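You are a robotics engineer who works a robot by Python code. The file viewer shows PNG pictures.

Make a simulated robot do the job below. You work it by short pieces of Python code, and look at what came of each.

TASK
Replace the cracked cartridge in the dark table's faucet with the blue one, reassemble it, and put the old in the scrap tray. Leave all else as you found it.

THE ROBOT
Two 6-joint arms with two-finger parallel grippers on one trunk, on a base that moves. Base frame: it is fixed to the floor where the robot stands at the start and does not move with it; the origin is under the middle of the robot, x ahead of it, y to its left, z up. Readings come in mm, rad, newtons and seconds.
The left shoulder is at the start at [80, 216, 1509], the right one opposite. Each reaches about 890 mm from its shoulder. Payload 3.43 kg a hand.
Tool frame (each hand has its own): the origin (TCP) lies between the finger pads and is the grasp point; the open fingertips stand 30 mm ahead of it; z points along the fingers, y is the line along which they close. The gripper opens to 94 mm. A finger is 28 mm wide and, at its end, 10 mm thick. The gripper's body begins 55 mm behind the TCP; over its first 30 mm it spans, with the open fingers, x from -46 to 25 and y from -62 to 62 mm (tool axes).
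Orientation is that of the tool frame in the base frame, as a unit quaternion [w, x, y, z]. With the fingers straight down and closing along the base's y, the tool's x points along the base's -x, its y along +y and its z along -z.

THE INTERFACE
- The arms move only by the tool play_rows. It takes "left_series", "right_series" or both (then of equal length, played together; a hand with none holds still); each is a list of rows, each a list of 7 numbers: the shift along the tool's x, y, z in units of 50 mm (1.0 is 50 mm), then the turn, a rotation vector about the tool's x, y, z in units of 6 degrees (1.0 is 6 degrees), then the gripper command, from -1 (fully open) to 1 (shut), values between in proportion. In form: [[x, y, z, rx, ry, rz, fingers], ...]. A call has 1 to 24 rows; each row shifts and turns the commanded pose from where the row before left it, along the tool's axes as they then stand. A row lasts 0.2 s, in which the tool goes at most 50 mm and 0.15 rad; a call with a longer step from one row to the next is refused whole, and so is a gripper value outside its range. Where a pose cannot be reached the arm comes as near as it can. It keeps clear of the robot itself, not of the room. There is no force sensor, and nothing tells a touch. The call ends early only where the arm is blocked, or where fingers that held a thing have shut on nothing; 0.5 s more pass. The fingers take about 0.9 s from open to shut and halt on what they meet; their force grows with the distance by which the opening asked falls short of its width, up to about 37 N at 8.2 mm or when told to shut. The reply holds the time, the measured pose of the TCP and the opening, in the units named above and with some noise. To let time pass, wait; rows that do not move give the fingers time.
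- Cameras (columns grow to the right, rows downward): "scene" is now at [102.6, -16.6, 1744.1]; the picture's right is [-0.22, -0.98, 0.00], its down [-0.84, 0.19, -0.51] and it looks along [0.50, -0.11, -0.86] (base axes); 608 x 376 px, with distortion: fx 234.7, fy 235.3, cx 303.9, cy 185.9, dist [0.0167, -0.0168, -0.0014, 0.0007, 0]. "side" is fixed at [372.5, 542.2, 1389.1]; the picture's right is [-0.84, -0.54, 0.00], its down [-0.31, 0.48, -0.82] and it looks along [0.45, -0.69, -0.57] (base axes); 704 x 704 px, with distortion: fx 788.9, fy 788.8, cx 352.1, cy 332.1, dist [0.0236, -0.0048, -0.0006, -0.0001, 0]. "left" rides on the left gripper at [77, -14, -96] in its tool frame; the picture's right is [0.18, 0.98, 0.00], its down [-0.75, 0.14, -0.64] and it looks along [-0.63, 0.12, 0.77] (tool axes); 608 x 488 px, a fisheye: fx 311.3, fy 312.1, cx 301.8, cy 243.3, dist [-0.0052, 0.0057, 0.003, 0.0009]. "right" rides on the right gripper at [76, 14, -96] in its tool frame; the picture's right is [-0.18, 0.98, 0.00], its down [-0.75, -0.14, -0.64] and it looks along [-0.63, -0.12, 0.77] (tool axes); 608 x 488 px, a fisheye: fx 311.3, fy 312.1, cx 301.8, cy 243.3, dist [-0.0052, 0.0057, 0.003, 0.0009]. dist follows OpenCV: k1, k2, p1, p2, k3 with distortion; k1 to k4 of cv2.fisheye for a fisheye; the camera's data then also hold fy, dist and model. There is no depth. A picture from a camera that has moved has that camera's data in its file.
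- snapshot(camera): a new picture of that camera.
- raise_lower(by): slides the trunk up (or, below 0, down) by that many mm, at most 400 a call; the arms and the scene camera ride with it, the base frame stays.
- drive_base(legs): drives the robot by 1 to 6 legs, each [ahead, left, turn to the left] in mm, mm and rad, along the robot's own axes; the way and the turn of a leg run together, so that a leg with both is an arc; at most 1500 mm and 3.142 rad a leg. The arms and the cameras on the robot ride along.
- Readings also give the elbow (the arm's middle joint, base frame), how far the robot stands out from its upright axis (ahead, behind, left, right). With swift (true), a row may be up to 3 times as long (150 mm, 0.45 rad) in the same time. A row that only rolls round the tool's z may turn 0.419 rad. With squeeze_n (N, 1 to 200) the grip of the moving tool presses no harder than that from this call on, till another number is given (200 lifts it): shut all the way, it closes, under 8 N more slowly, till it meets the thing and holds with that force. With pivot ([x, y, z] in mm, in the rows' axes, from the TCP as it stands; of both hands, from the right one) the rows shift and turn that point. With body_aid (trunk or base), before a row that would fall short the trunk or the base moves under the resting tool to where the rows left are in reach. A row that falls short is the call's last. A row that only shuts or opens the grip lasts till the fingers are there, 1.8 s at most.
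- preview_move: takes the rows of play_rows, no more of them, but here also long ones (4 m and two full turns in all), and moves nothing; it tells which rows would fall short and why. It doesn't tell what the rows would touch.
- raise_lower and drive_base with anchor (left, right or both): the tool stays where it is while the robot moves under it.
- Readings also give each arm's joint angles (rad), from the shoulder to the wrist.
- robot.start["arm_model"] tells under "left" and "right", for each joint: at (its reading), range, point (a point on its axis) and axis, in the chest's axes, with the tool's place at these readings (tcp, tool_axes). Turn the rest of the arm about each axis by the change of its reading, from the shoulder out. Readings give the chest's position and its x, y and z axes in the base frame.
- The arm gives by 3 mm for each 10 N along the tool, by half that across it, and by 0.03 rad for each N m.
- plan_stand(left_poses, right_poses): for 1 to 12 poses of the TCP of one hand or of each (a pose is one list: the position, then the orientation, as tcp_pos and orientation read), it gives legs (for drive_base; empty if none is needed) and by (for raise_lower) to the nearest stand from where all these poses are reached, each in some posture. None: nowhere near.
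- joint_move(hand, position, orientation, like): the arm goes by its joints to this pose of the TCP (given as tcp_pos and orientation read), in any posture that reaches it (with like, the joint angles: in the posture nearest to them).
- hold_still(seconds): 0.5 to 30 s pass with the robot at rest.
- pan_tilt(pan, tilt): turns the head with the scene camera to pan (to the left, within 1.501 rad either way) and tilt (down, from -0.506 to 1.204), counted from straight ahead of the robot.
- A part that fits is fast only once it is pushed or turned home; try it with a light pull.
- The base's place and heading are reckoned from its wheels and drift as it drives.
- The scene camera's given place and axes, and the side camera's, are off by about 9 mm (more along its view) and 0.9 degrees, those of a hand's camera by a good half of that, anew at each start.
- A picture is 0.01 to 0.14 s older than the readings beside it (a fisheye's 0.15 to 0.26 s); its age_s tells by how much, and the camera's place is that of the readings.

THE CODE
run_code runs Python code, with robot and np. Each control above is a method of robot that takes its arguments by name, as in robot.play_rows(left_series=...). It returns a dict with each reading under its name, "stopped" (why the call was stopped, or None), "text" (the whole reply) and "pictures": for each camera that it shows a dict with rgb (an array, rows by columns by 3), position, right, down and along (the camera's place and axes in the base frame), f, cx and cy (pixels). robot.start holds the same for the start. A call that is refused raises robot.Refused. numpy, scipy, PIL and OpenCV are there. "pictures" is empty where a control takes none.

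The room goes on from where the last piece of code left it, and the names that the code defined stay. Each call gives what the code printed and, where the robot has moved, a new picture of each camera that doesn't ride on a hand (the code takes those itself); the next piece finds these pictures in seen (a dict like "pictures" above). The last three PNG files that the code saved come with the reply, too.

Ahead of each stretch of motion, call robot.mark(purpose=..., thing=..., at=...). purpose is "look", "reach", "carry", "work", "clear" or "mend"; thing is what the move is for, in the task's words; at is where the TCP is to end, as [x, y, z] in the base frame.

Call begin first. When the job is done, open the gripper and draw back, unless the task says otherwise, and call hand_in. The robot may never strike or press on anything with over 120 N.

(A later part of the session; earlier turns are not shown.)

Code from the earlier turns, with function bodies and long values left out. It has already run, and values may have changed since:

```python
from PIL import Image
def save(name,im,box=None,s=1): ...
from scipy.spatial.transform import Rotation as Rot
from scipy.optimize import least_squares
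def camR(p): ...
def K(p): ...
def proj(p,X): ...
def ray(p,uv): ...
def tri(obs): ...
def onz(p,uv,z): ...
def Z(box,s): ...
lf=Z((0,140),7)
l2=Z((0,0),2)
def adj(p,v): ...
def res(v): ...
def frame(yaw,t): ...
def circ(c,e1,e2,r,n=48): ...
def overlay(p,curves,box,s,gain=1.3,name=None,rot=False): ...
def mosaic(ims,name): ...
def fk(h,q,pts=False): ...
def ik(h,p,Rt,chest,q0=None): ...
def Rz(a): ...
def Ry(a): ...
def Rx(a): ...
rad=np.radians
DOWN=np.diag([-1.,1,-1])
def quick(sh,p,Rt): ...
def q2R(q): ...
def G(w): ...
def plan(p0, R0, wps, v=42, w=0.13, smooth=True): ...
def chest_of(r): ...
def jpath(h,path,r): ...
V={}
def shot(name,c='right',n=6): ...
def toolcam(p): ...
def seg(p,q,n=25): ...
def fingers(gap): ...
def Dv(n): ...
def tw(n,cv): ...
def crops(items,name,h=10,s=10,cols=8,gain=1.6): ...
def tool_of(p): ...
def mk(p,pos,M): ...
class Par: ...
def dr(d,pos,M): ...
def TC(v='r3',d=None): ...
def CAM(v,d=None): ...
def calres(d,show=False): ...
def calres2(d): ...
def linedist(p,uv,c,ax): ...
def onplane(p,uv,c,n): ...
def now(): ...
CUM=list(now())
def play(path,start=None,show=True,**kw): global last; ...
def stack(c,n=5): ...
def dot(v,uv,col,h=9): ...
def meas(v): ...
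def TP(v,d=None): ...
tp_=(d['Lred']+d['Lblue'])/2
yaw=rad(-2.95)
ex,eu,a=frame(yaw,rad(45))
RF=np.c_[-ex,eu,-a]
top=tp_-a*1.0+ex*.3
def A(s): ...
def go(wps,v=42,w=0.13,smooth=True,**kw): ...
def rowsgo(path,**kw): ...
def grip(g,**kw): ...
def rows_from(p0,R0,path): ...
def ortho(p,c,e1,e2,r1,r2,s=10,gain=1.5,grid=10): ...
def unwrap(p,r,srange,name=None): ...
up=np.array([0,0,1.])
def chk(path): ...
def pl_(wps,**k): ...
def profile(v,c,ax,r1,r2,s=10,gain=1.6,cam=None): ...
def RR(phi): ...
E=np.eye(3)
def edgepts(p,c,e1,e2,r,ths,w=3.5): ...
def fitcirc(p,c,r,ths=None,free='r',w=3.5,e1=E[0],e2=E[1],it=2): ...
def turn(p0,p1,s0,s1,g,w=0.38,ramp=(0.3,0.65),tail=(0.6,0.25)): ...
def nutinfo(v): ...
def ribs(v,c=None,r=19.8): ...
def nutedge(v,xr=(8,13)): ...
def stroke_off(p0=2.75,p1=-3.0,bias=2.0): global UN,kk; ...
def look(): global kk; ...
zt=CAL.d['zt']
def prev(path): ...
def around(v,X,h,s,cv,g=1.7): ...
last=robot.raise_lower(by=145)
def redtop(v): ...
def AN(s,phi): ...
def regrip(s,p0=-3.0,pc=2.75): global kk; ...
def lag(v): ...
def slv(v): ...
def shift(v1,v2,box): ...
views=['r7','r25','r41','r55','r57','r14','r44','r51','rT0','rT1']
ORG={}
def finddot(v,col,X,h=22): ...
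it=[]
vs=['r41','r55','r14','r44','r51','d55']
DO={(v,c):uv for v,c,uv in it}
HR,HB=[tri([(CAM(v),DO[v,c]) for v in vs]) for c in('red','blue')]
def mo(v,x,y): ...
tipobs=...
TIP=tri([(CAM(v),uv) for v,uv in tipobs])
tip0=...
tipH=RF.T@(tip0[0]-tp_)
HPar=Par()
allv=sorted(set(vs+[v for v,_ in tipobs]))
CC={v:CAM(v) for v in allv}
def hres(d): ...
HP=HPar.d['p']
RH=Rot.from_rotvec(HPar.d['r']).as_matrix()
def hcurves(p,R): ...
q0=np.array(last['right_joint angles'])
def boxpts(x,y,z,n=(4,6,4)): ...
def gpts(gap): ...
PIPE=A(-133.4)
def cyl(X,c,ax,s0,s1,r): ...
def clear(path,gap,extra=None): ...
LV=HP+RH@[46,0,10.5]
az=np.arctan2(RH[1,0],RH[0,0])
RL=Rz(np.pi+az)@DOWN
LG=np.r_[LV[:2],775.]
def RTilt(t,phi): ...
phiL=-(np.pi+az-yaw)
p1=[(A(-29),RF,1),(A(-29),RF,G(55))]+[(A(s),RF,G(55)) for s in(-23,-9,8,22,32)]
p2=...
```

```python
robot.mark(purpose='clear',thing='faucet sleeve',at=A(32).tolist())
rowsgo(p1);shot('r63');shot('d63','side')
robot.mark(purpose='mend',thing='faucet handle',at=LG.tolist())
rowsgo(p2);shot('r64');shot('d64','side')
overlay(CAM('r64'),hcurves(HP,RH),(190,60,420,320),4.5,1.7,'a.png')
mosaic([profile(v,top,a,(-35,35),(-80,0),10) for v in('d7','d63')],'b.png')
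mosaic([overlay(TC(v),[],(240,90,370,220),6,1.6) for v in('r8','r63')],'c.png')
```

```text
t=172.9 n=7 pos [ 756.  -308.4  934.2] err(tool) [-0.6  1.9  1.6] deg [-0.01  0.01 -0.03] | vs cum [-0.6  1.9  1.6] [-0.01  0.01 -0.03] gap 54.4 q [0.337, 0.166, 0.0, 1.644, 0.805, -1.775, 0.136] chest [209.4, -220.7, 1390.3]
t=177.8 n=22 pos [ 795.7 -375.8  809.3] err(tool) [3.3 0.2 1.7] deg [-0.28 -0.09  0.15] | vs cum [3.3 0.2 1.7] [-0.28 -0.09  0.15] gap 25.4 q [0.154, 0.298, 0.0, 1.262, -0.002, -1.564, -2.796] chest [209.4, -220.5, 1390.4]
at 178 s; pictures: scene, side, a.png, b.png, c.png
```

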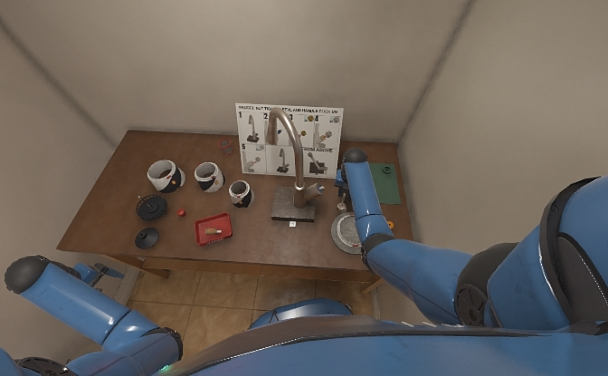

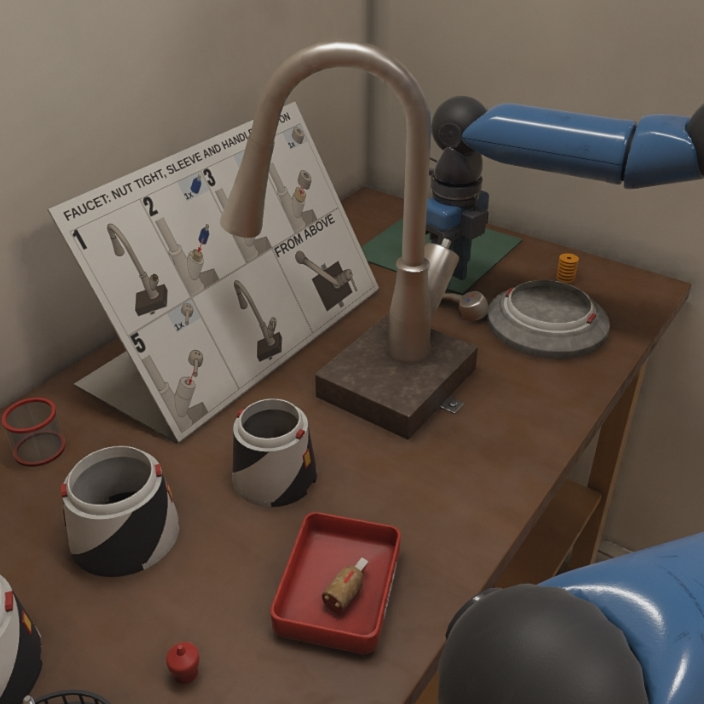

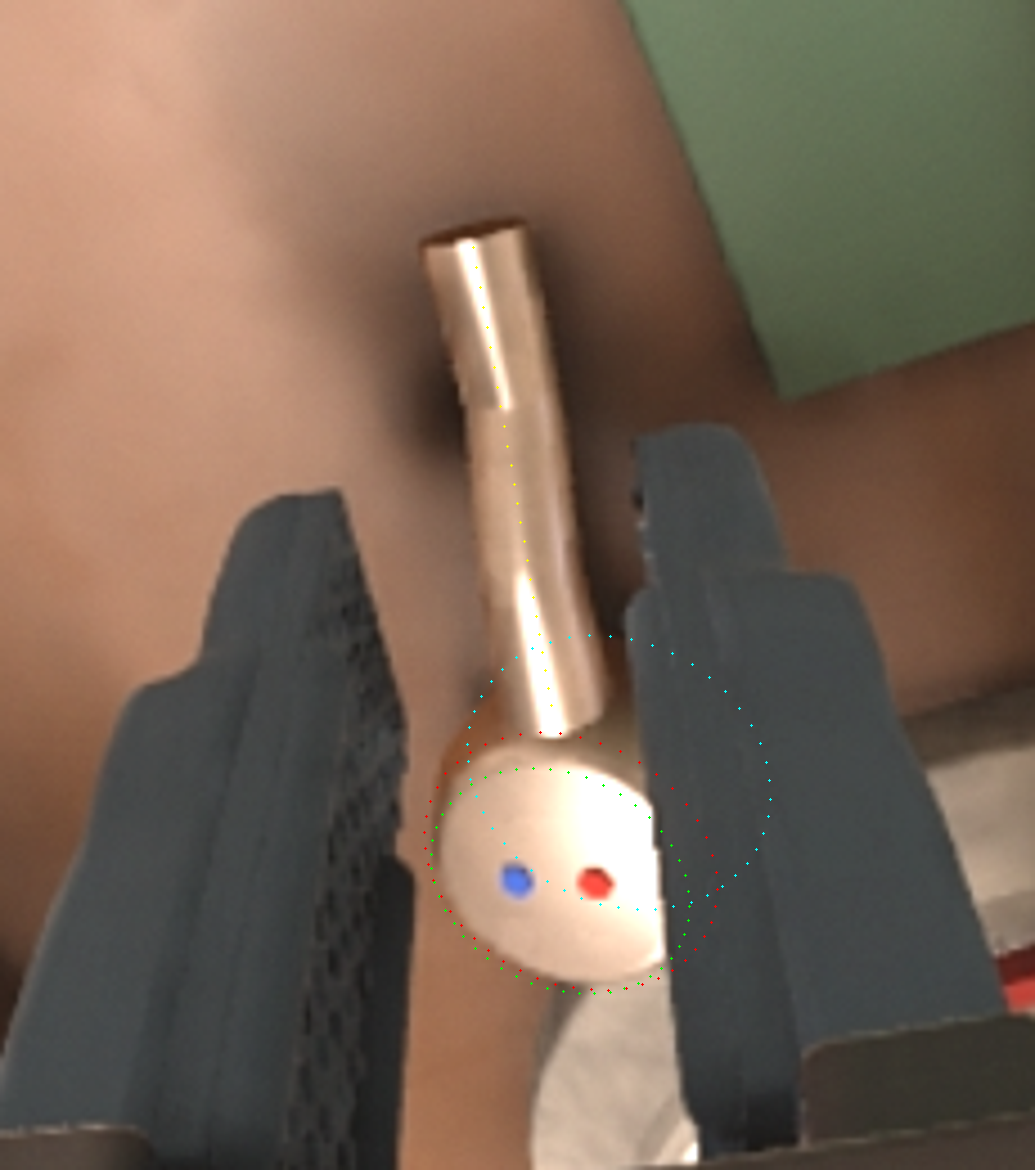

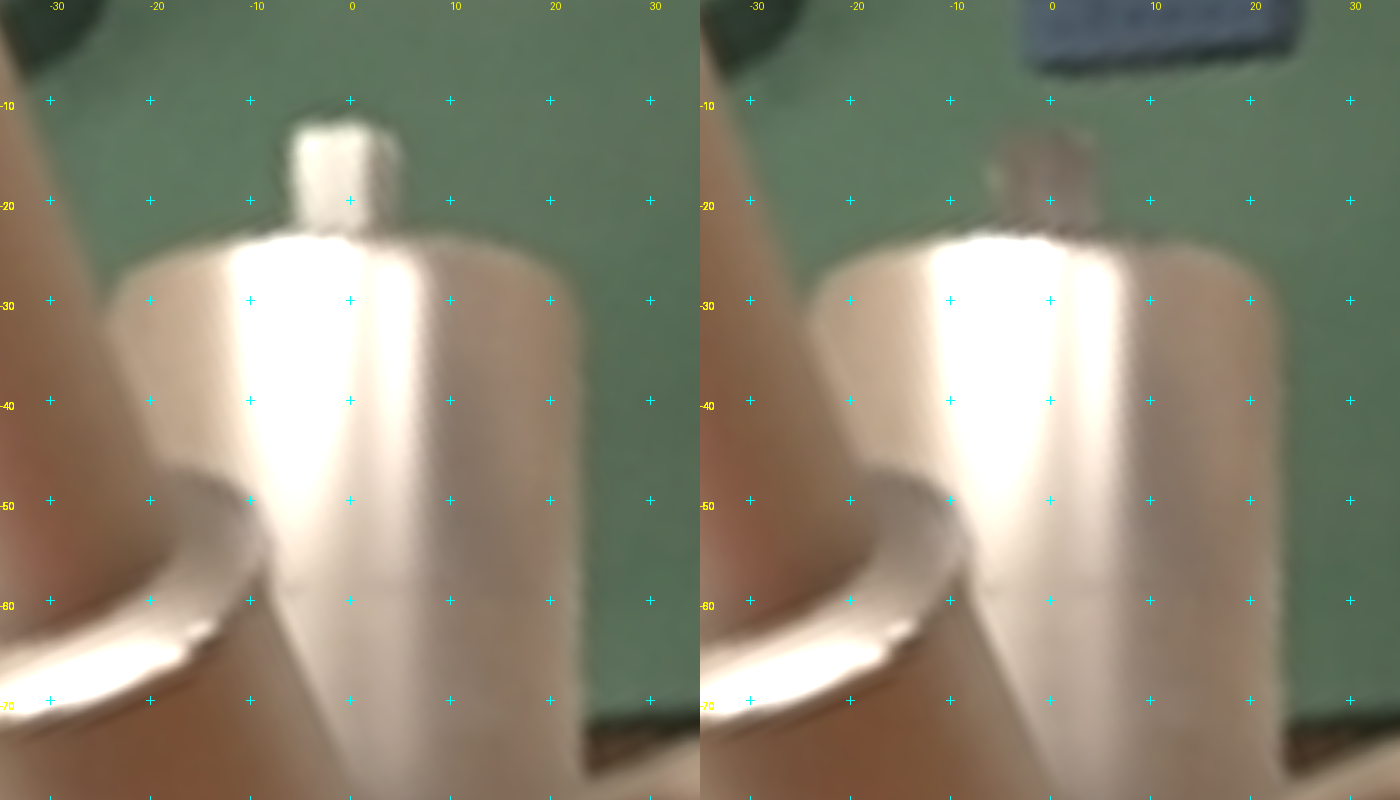

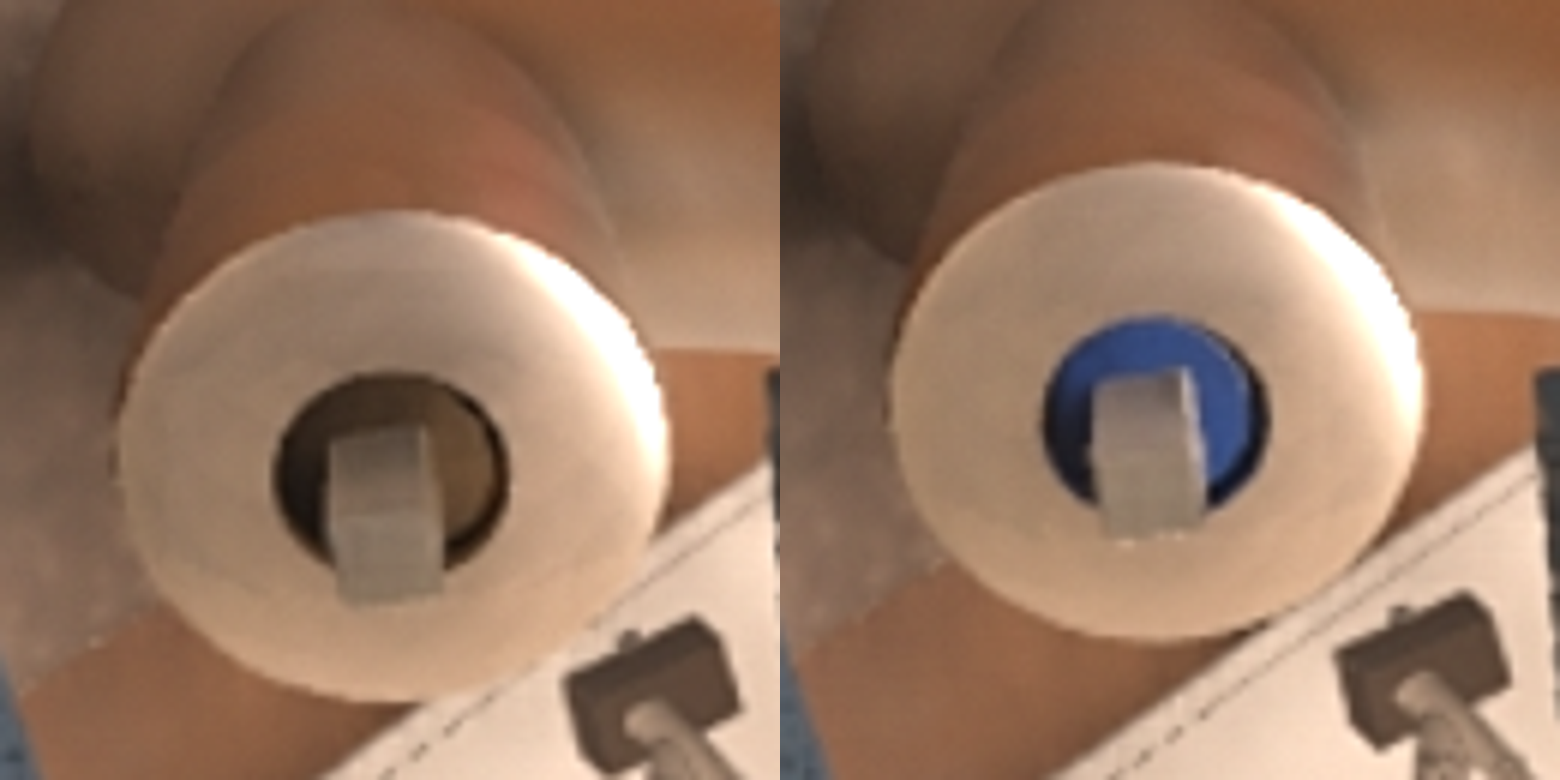

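```python
LG=LG+RL@np.array([0,0.8,-1.0])
rowsgo([(LG+up*h,RL,G(24)) for h in(27,14,4,0)]+[(LG,RL,1)],squeeze_n=20)
shot('r65');assert 8<last['right_finger_gap']<14
dv=np.array([30,8,0.])
rowsgo([(LG+dv*u+up*h,RL,1) for u,h in[(.05,3),(.3,5),(.65,5),(.92,3),(1,0),(1,-1)]]+[(LG+dv-up,RL,G(22))])
rowsgo([(LG+dv+up*h,RL,G(56)) for h in(4,16,30,40,43)])
shot('r66');shot('d66','side');shot('s66','scene')
mosaic([overlay(TC(v),[],(200,60,420,330),3.5,1.7) for v in('r65','r66')],'a.png')
overlay(CAM('d66'),[],(410,230,510,335),8,1.6,'b.png')
```

```text
t=180.3 n=5 pos [ 795.8 -377.   776.8] err(tool) [ 3.8  0.5 -0.8] deg [-0.06 -0.17  0.39] | vs cum [ 3.8  0.5 -0.8] [-0.06 -0.17  0.39] gap 11.6 q [0.157, 0.319, 0.0, 1.126, 0.002, -1.449, -2.796] chest [209.8, -220.2, 1390.3]
t=182.4 n=7 pos [ 824.9 -368.9  772.5] err(tool) [2.8 0.7 2.5] deg [-0.02 -0.01  0.03] | vs cum [2.8 0.7 2.5] [-0.02 -0.01  0.03] gap 21.8 q [0.145, 0.428, 0.0, 0.948, 0.002, -1.377, -2.789] chest [209.5, -220.5, 1390.3]
t=183.6 n=5 pos [ 822.1 -368.7  817.2] err(tool) [0.1 1.2 1.8] deg [-0.08 -0.08 -0.02] | vs cum [0.1 1.2 1.8] [-0.08 -0.08 -0.02] gap 55.9 q [0.143, 0.386, 0.0, 1.157, 0.002, -1.545, -2.787] chest [209.5, -220.5, 1390.3]
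at 184 s; pictures: scene, side, a.png, b.png
```

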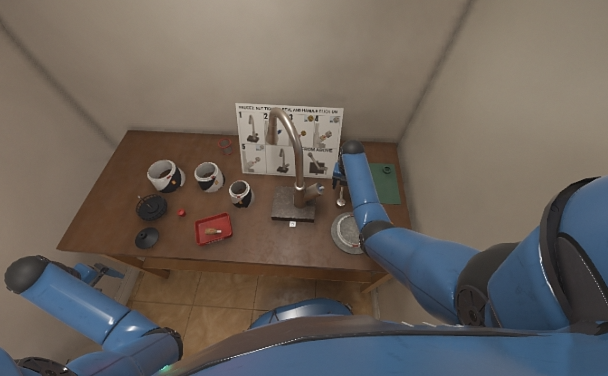

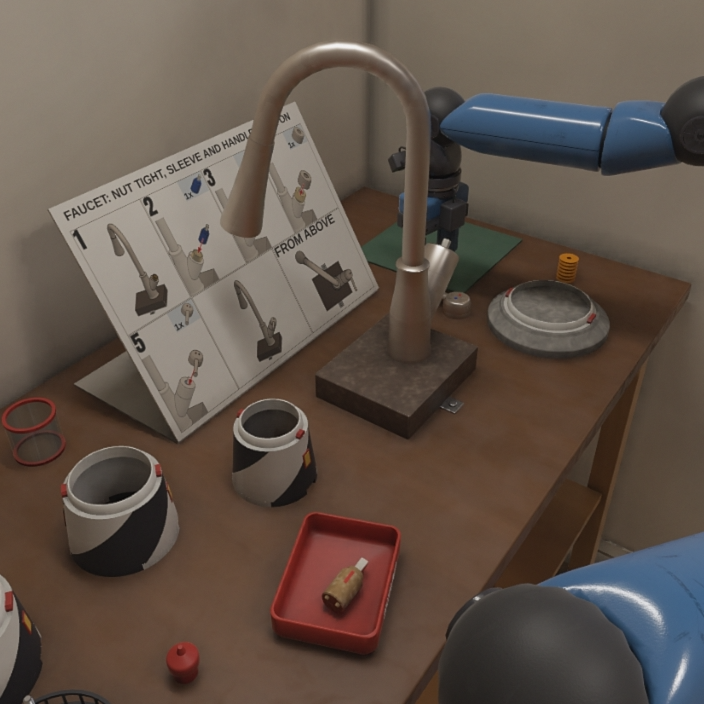

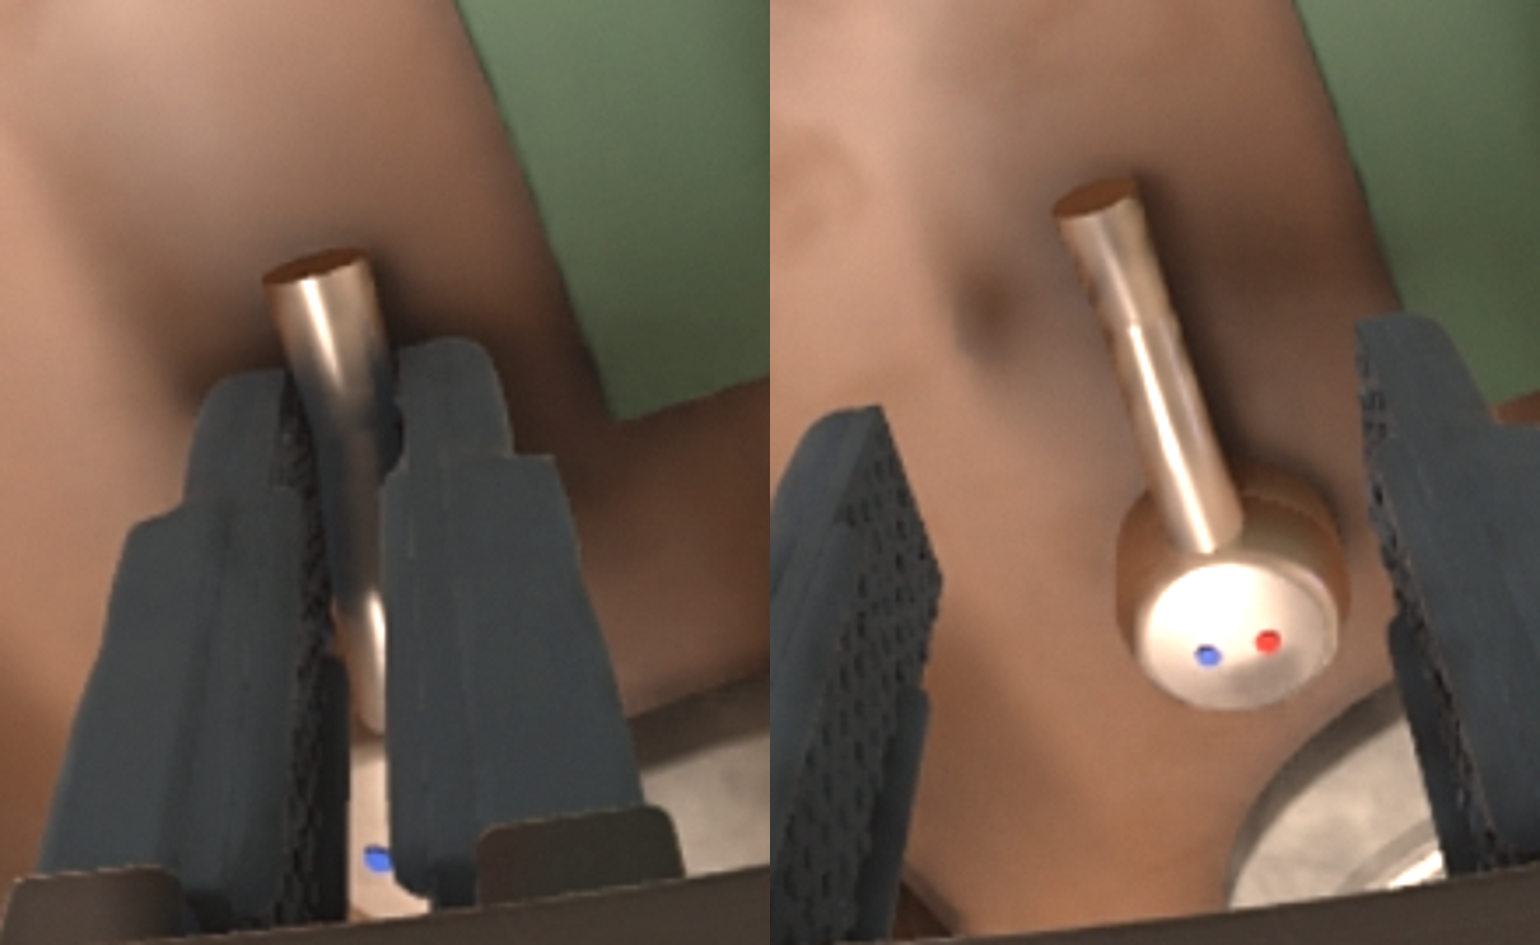

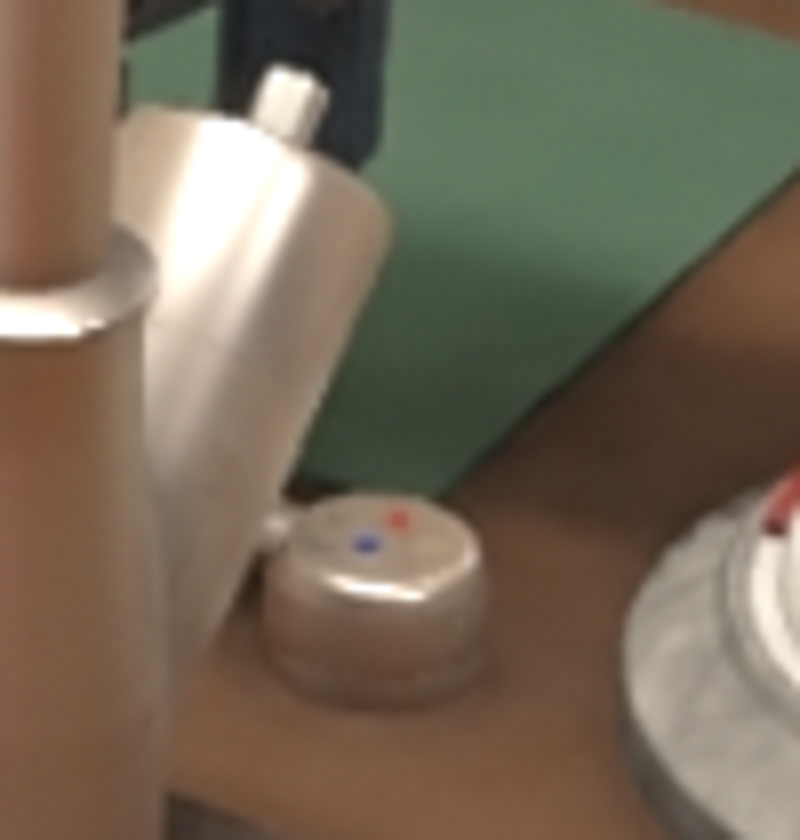

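```python
save('a.png',np.clip(V['r66']['rgb']*1.4,0,255),None,1.6)
save('b.png',np.clip(V['d66']['rgb']*1.4,0,255),None,1.4)
```

```text
at 184 s; pictures: a.png, b.png
```

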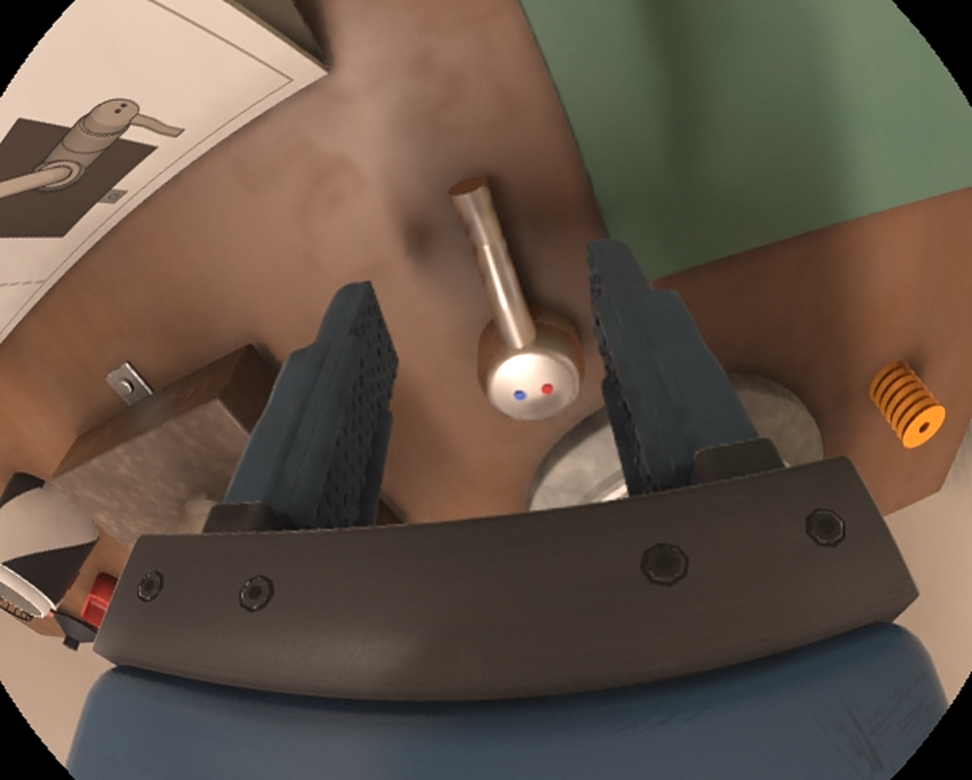

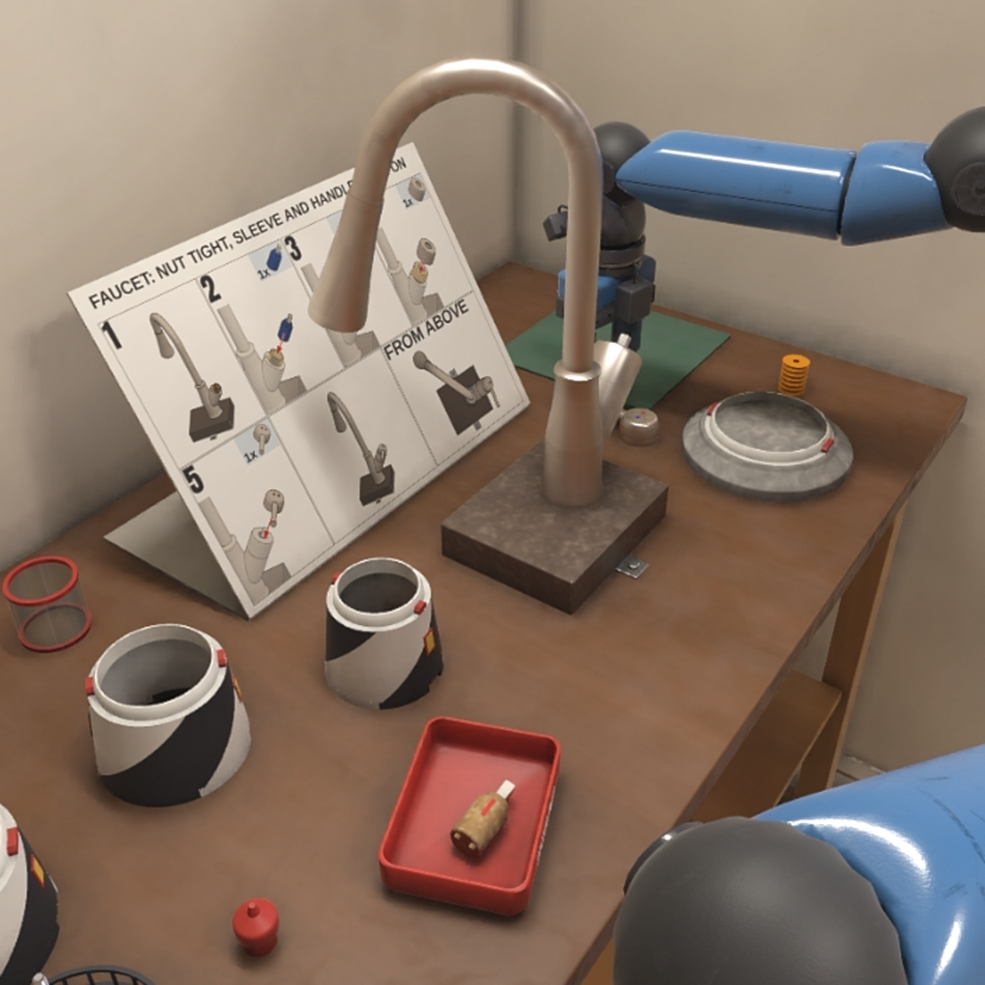

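```python
cr,cd=CAM('r66'),CAM('d66')
X0=np.array([775,-363,767.])
ur={c:finddot('r66',c,onz(cr,u,767),12) for c,u in [('red',(342,243)),('blue',(324.6,247))]}
ud={c:finddot('d66',c,onz(cd,u,767),8) for c,u in [('red',(459.4,294.6)),('blue',(455.4,297.6))]}
print(ur,ud)
for c in ur: print(c,tri([(cr,ur[c]),(cd,ud[c])]),onz(cr,ur[c],767),onz(cd,ud[c],767))
print(onz(cr,(292,116),767-13.6))
save('a.png',np.clip(V['r66']['rgb']*1.4,0,255),(255,100,385,280),6)
save('b.png',np.clip(V['d66']['rgb']*1.6,0,255),(420,265,500,335),12)
print(meas('r66'),CUM)
```

```text
{'red': array([341.875, 242.966]), 'blue': array([324.914, 247.149])} {'red': array([459.357, 294.409]), 'blue': array([455.28 , 297.449])}
red (array([ 770.938, -367.098,  766.631]), [0.9, 0.9]) [ 770.27  -367.642  767.   ] [ 771.081 -365.406  767.   ]
blue (array([ 772.327, -356.803,  766.482]), [1.1, 1.1]) [ 771.626 -357.465  767.   ] [ 772.482 -354.772  767.   ]
[ 845.822 -372.935  753.4  ]
(array([ 822.499, -367.932,  817.093]), array([[ 0.966, -0.26 , -0.003],
       [-0.26 , -0.966,  0.001],
       [-0.003,  0.   , -1.   ]])) [array([ 822.317, -367.475,  819.   ]), array([[ 0.966, -0.26 , -0.   ],
       [-0.26 , -0.966,  0.   ],
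       [-0.   , -0.   , -1.   ]])]
at 184 s; pictures: a.png, b.png
```

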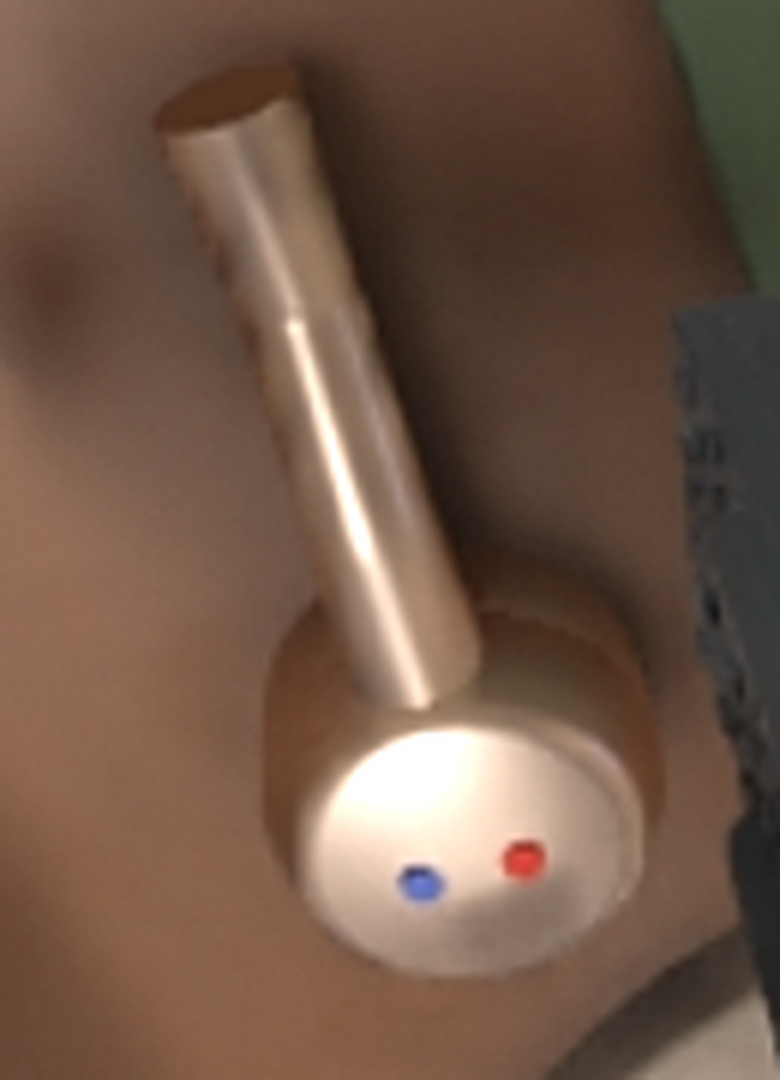

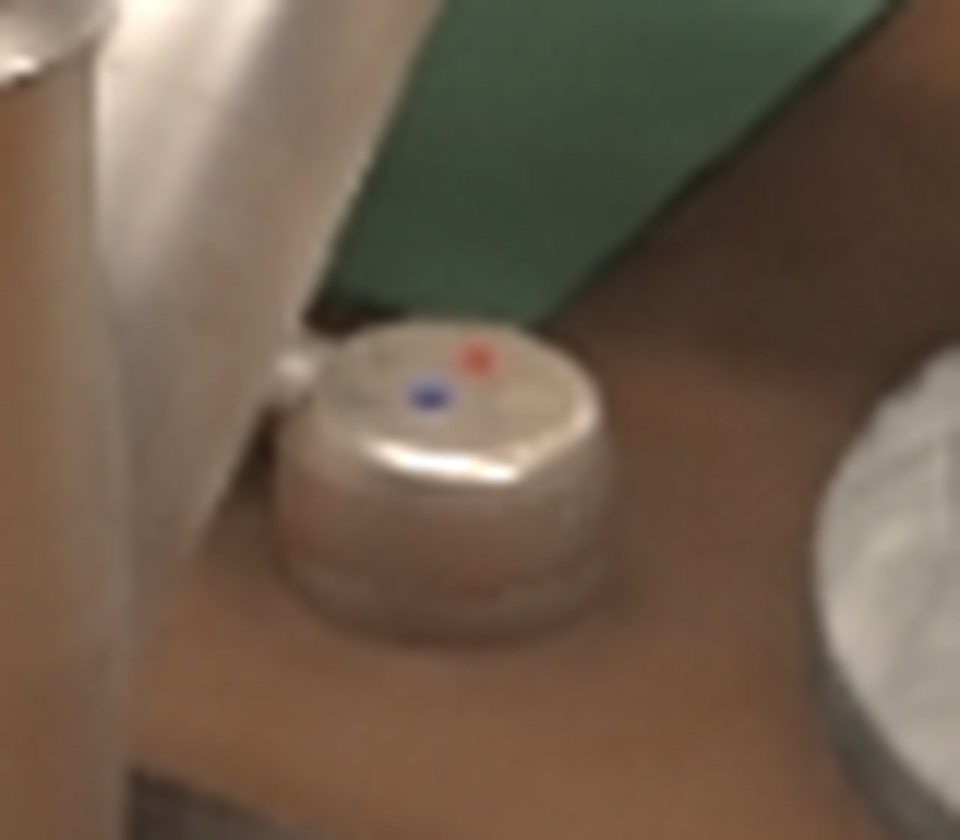

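```python
az=rad(-7.9)
RH=Rz(np.pi+az)@DOWN
hc=np.array([771.4,-362.5,766.6])
print(RH)
cv=[circ(hc-up*1,E[0],E[1],16.8),circ(hc-up*12,E[0],E[1],20.7),circ(hc-up*27.2,E[0],E[1],20.7),seg(hc+RH@[20,0,10],hc+RH@tipH)]
mosaic([overlay(cr,cv,(255,100,385,280),5,1.4),overlay(cd,cv,(420,265,500,335),11,1.6)],'a.png')
print(fitcirc(cr,hc-up,16.8,free='r'))
mosaic([Image.fromarray(np.clip(V[k]['rgb']*1.4,0,255).astype(np.uint8)) for k in('r4','r5','r63')],'b.png')
mosaic([around(k,top,55,6,[]) for k in('d3','d4','d63')],'c.png')
print(PIPE)
```

```text
[[ 0.991 -0.137  0.   ]
 [-0.137 -0.991  0.   ]
 [ 0.     0.    -1.   ]]
(array([ 771.52, -363.34,  765.6 ]), 16.36, 0.37)
[ 761.306 -194.03   816.986]
at 184 s; pictures: a.png, b.png, c.png
```

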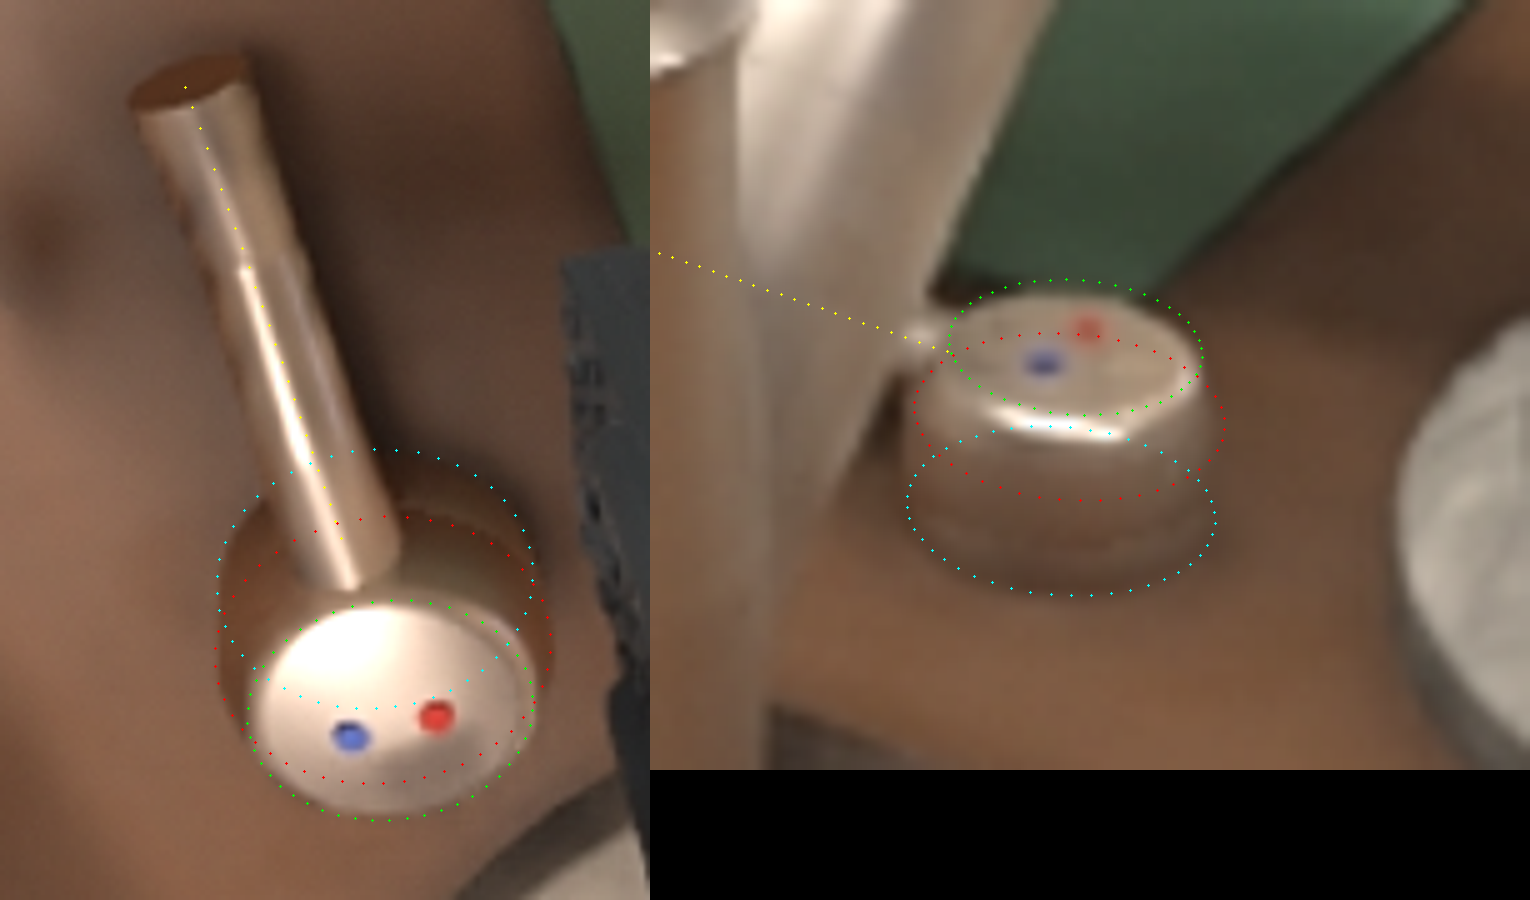

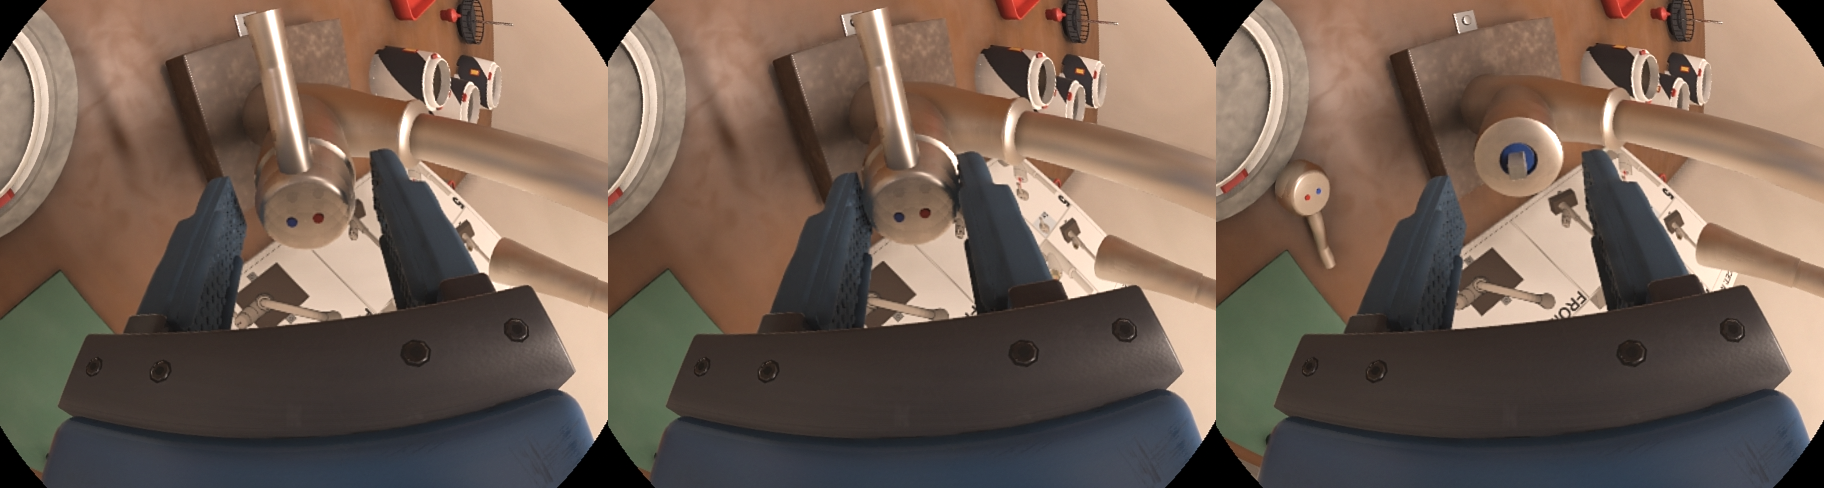

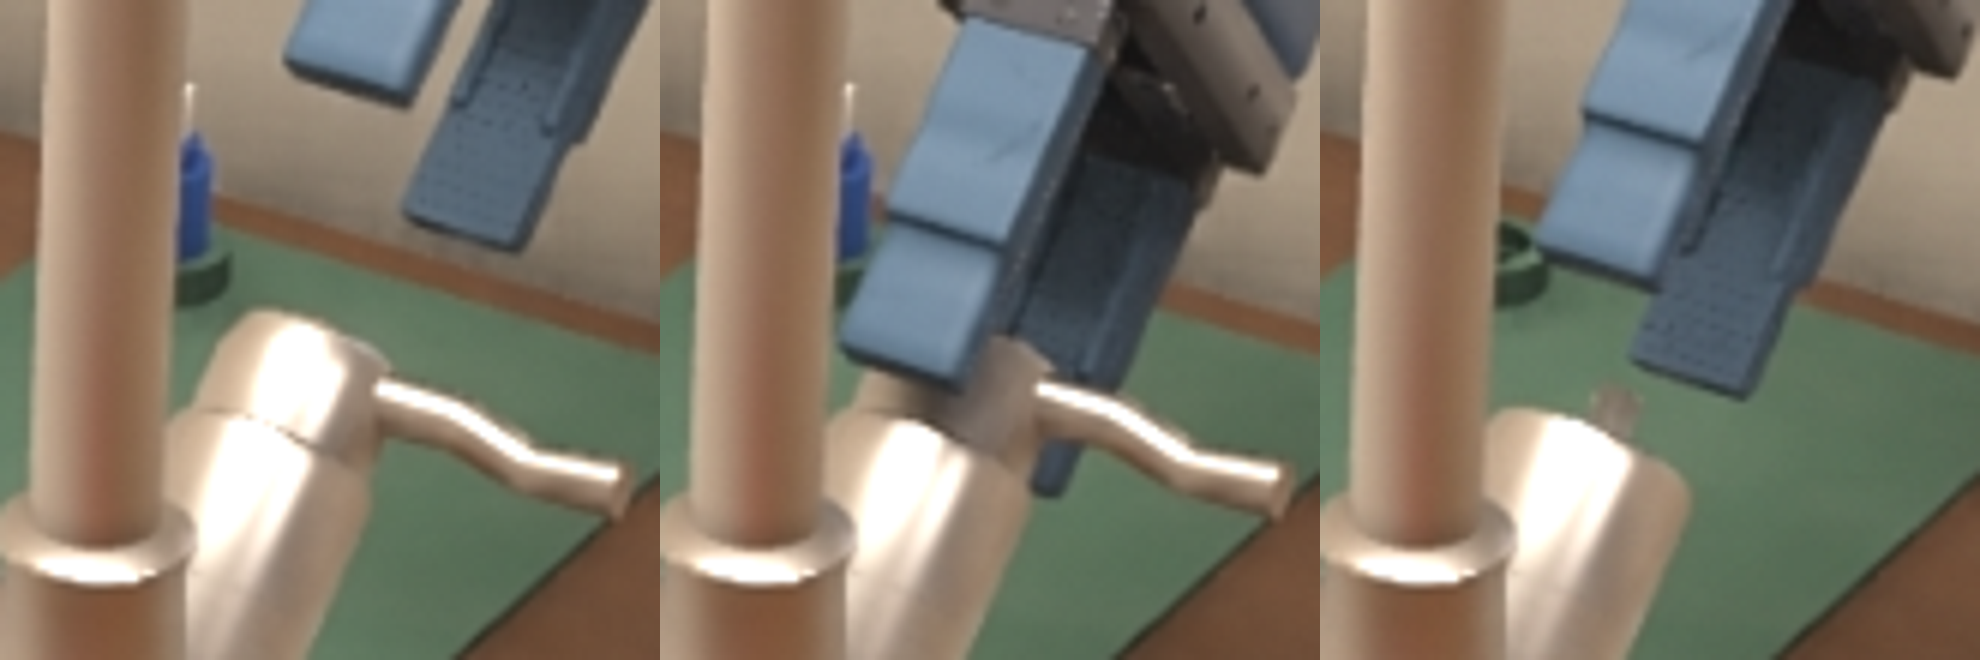

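```python
hc=np.array([771.5,-362.7,766.6])
path=pl_([(np.r_[hc[:2],808],RH,G(56)),(np.r_[hc[:2],778],RH,G(56),18)],v=30)
print(chk(path),clear(path,56)); prev(path)
for p,R_,g in path: print(p.round(1))
HX=np.vstack([np.c_[np.linspace(20,76,8),np.zeros(8)+dy,np.zeros(8)+dz] for dy,dz in[(0,25),(7,18),(-7,18)]]+[circ(np.array([0,0,31.]),E[0],E[1],21,16)])
p0=np.r_[hc[:2],779]
pc=plan(p0,RH,[(p0+[3,-8,30],RH,1),((788,-392,860),RTilt(8,-2.2),1),((768,-375,925),RTilt(30,-1.0),1),(A(55),RF,1),(A(28),RF,1,18)])
print(chk(pc),clear(pc,41,HX))
print(Rot.from_matrix(RTilt(0,0).T@RH).as_rotvec())
```

```text
n 5 wrist -1.57 roll -2.89 -2.81 elbow q 1.2 err 0.0 elbow z 1047.0
True [23. 19. 22. 22. 21.]
every row is in reach
[ 811.6 -366.5  816.7]
[ 786.4 -364.1  811. ]
[ 772.2 -362.8  800.1]
[ 771.5 -362.7  784.6]
[ 771.5 -362.7  778. ]
n 28 wrist -1.89 roll -2.9 0.14 elbow q 1.3 err 0.0 elbow z 1039.0
True [25. 29. 27. 31. 38. 46. 58. 70. 77. 83. 77. 72. 69. 65. 63. 60. 56. 52. 47. 44. 43. 42. 41. 40. 39. 36. 23. 18.]
[-0.    -0.    -3.055]
at 184 s; pictures: scene, side
```

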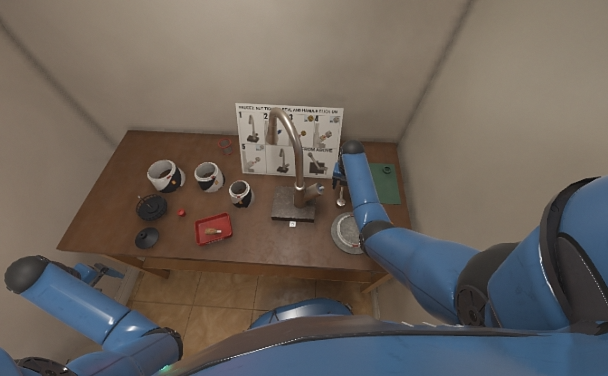

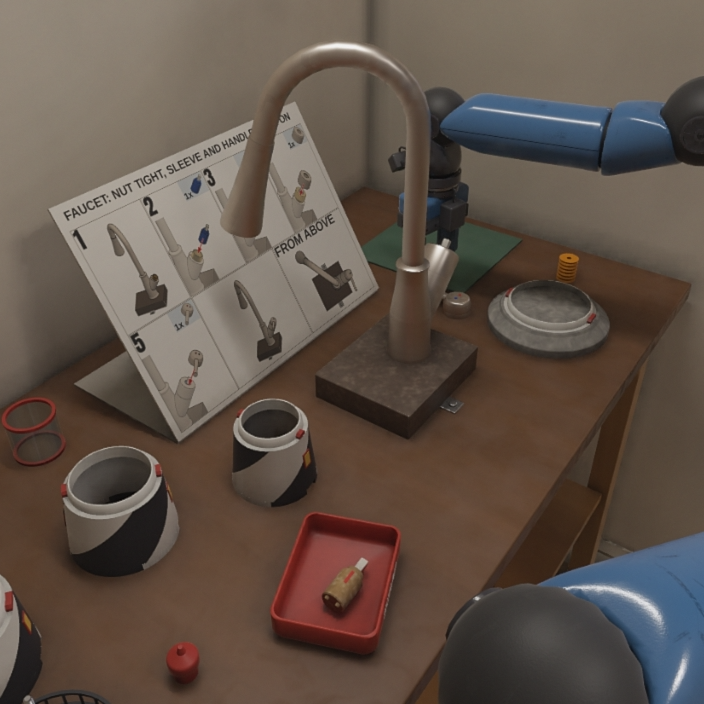

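```python
pts=np.array([(531,500),(545,455),(575,422),(602,405),(735,374),(775,382),(810,410),(824,450)])/1.6
Pp=onplane(cr,pts,np.array([0,0,zt+3]),up);print(Pp.round())
o=least_squares(lambda v:np.linalg.norm(Pp[:,:2]-v[:2],axis=1)-v[2],[660,-410,80]);print(o.x)
for gp in(56,52):
    F=np.r_[hc[:2],771]+np.array([[x,y,30] for x in(-14,14) for y in(gp/2,gp/2+10)])@RH.T
    print(F.round(),np.linalg.norm(F[:,:2]-o.x[:2],axis=1)-o.x[2])
```

```text
[[ 680. -327.  742.]
 [ 711. -346.  742.]
 [ 725. -367.  742.]
 [ 730. -381.  742.]
 [ 720. -445.  742.]
 [ 705. -465.  742.]
 [ 674. -485.  742.]
 [ 633. -497.  742.]]
[ 641.135 -404.198   89.723]
[[ 754. -389.  741.]
 [ 752. -398.  741.]
 [ 782. -392.  741.]
 [ 780. -402.  741.]] [24.014 21.702 51.159 49.3  ]
[[ 754. -387.  741.]
 [ 753. -396.  741.]
 [ 782. -390.  741.]
 [ 780. -400.  741.]] [24.575 22.097 51.613 49.616]
at 184 s; pictures: none, as the robot has not moved
```

```python
robot.mark(purpose='reach',thing='faucet handle',at=[float(hc[0]),float(hc[1]),771])
path=pl_([(np.r_[hc[:2],810],RH,G(52)),(np.r_[hc[:2],777],RH,G(52),16)],v=30)
rowsgo(path,squeeze_n=200)
shot('r67');shot('d67','side')
t,Rt=meas('r67');print(t,Rot.from_matrix(RH.T@Rt).as_rotvec(),last['right_finger_gap'])
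cr=CAM('r67');cd=CAM('d67')
u2={c:finddot('r67',c,hc+RH@[0,s*5,0],14) for c,s in[('red',1),('blue',-1)]}
for c in u2: print(c,u2[c],tri([(cr,u2[c]),(CAM('r66'),ur[c])]),Rt.T@(onz(cr,u2[c],766.6)-t))
cv=[circ(hc-up*1,E[0],E[1],16.8),circ(hc-up*12,E[0],E[1],20.7),circ(hc-up*27.2,E[0],E[1],20.7),seg(hc+RH@[20,0,10],hc+RH@tipH)]
mosaic([overlay(cr,cv,(180,0,460,330),3,1.4),overlay(cd,cv,(410,245,510,345),9,1.6)],'a.png')
```

```text
t=185.1 n=5 pos [ 773.  -365.4  775. ] err(tool) [1.8 2.5 2. ] deg [-0.07  0.03  0.08] | vs cum [1.8 2.5 2. ] [-0.07  0.03  0.08] gap 51.6 q [0.126, 0.25, 0.0, 1.222, 0.0, -1.471, -2.892] chest [209.2, -220.6, 1390.4]
[ 772.987 -364.823  775.272] [-0.001  0.001  0.002] 51.6
red [314.518 222.836] (array([ 769.331, -367.684,  765.936]), [0.3, 0.3]) [-2.763  3.675  8.671]
blue [288.512 226.584] (array([ 770.165, -357.249,  765.123]), [0.3, 0.3]) [-2.664 -6.508  8.665]
at 185 s; pictures: scene, side, a.png
```

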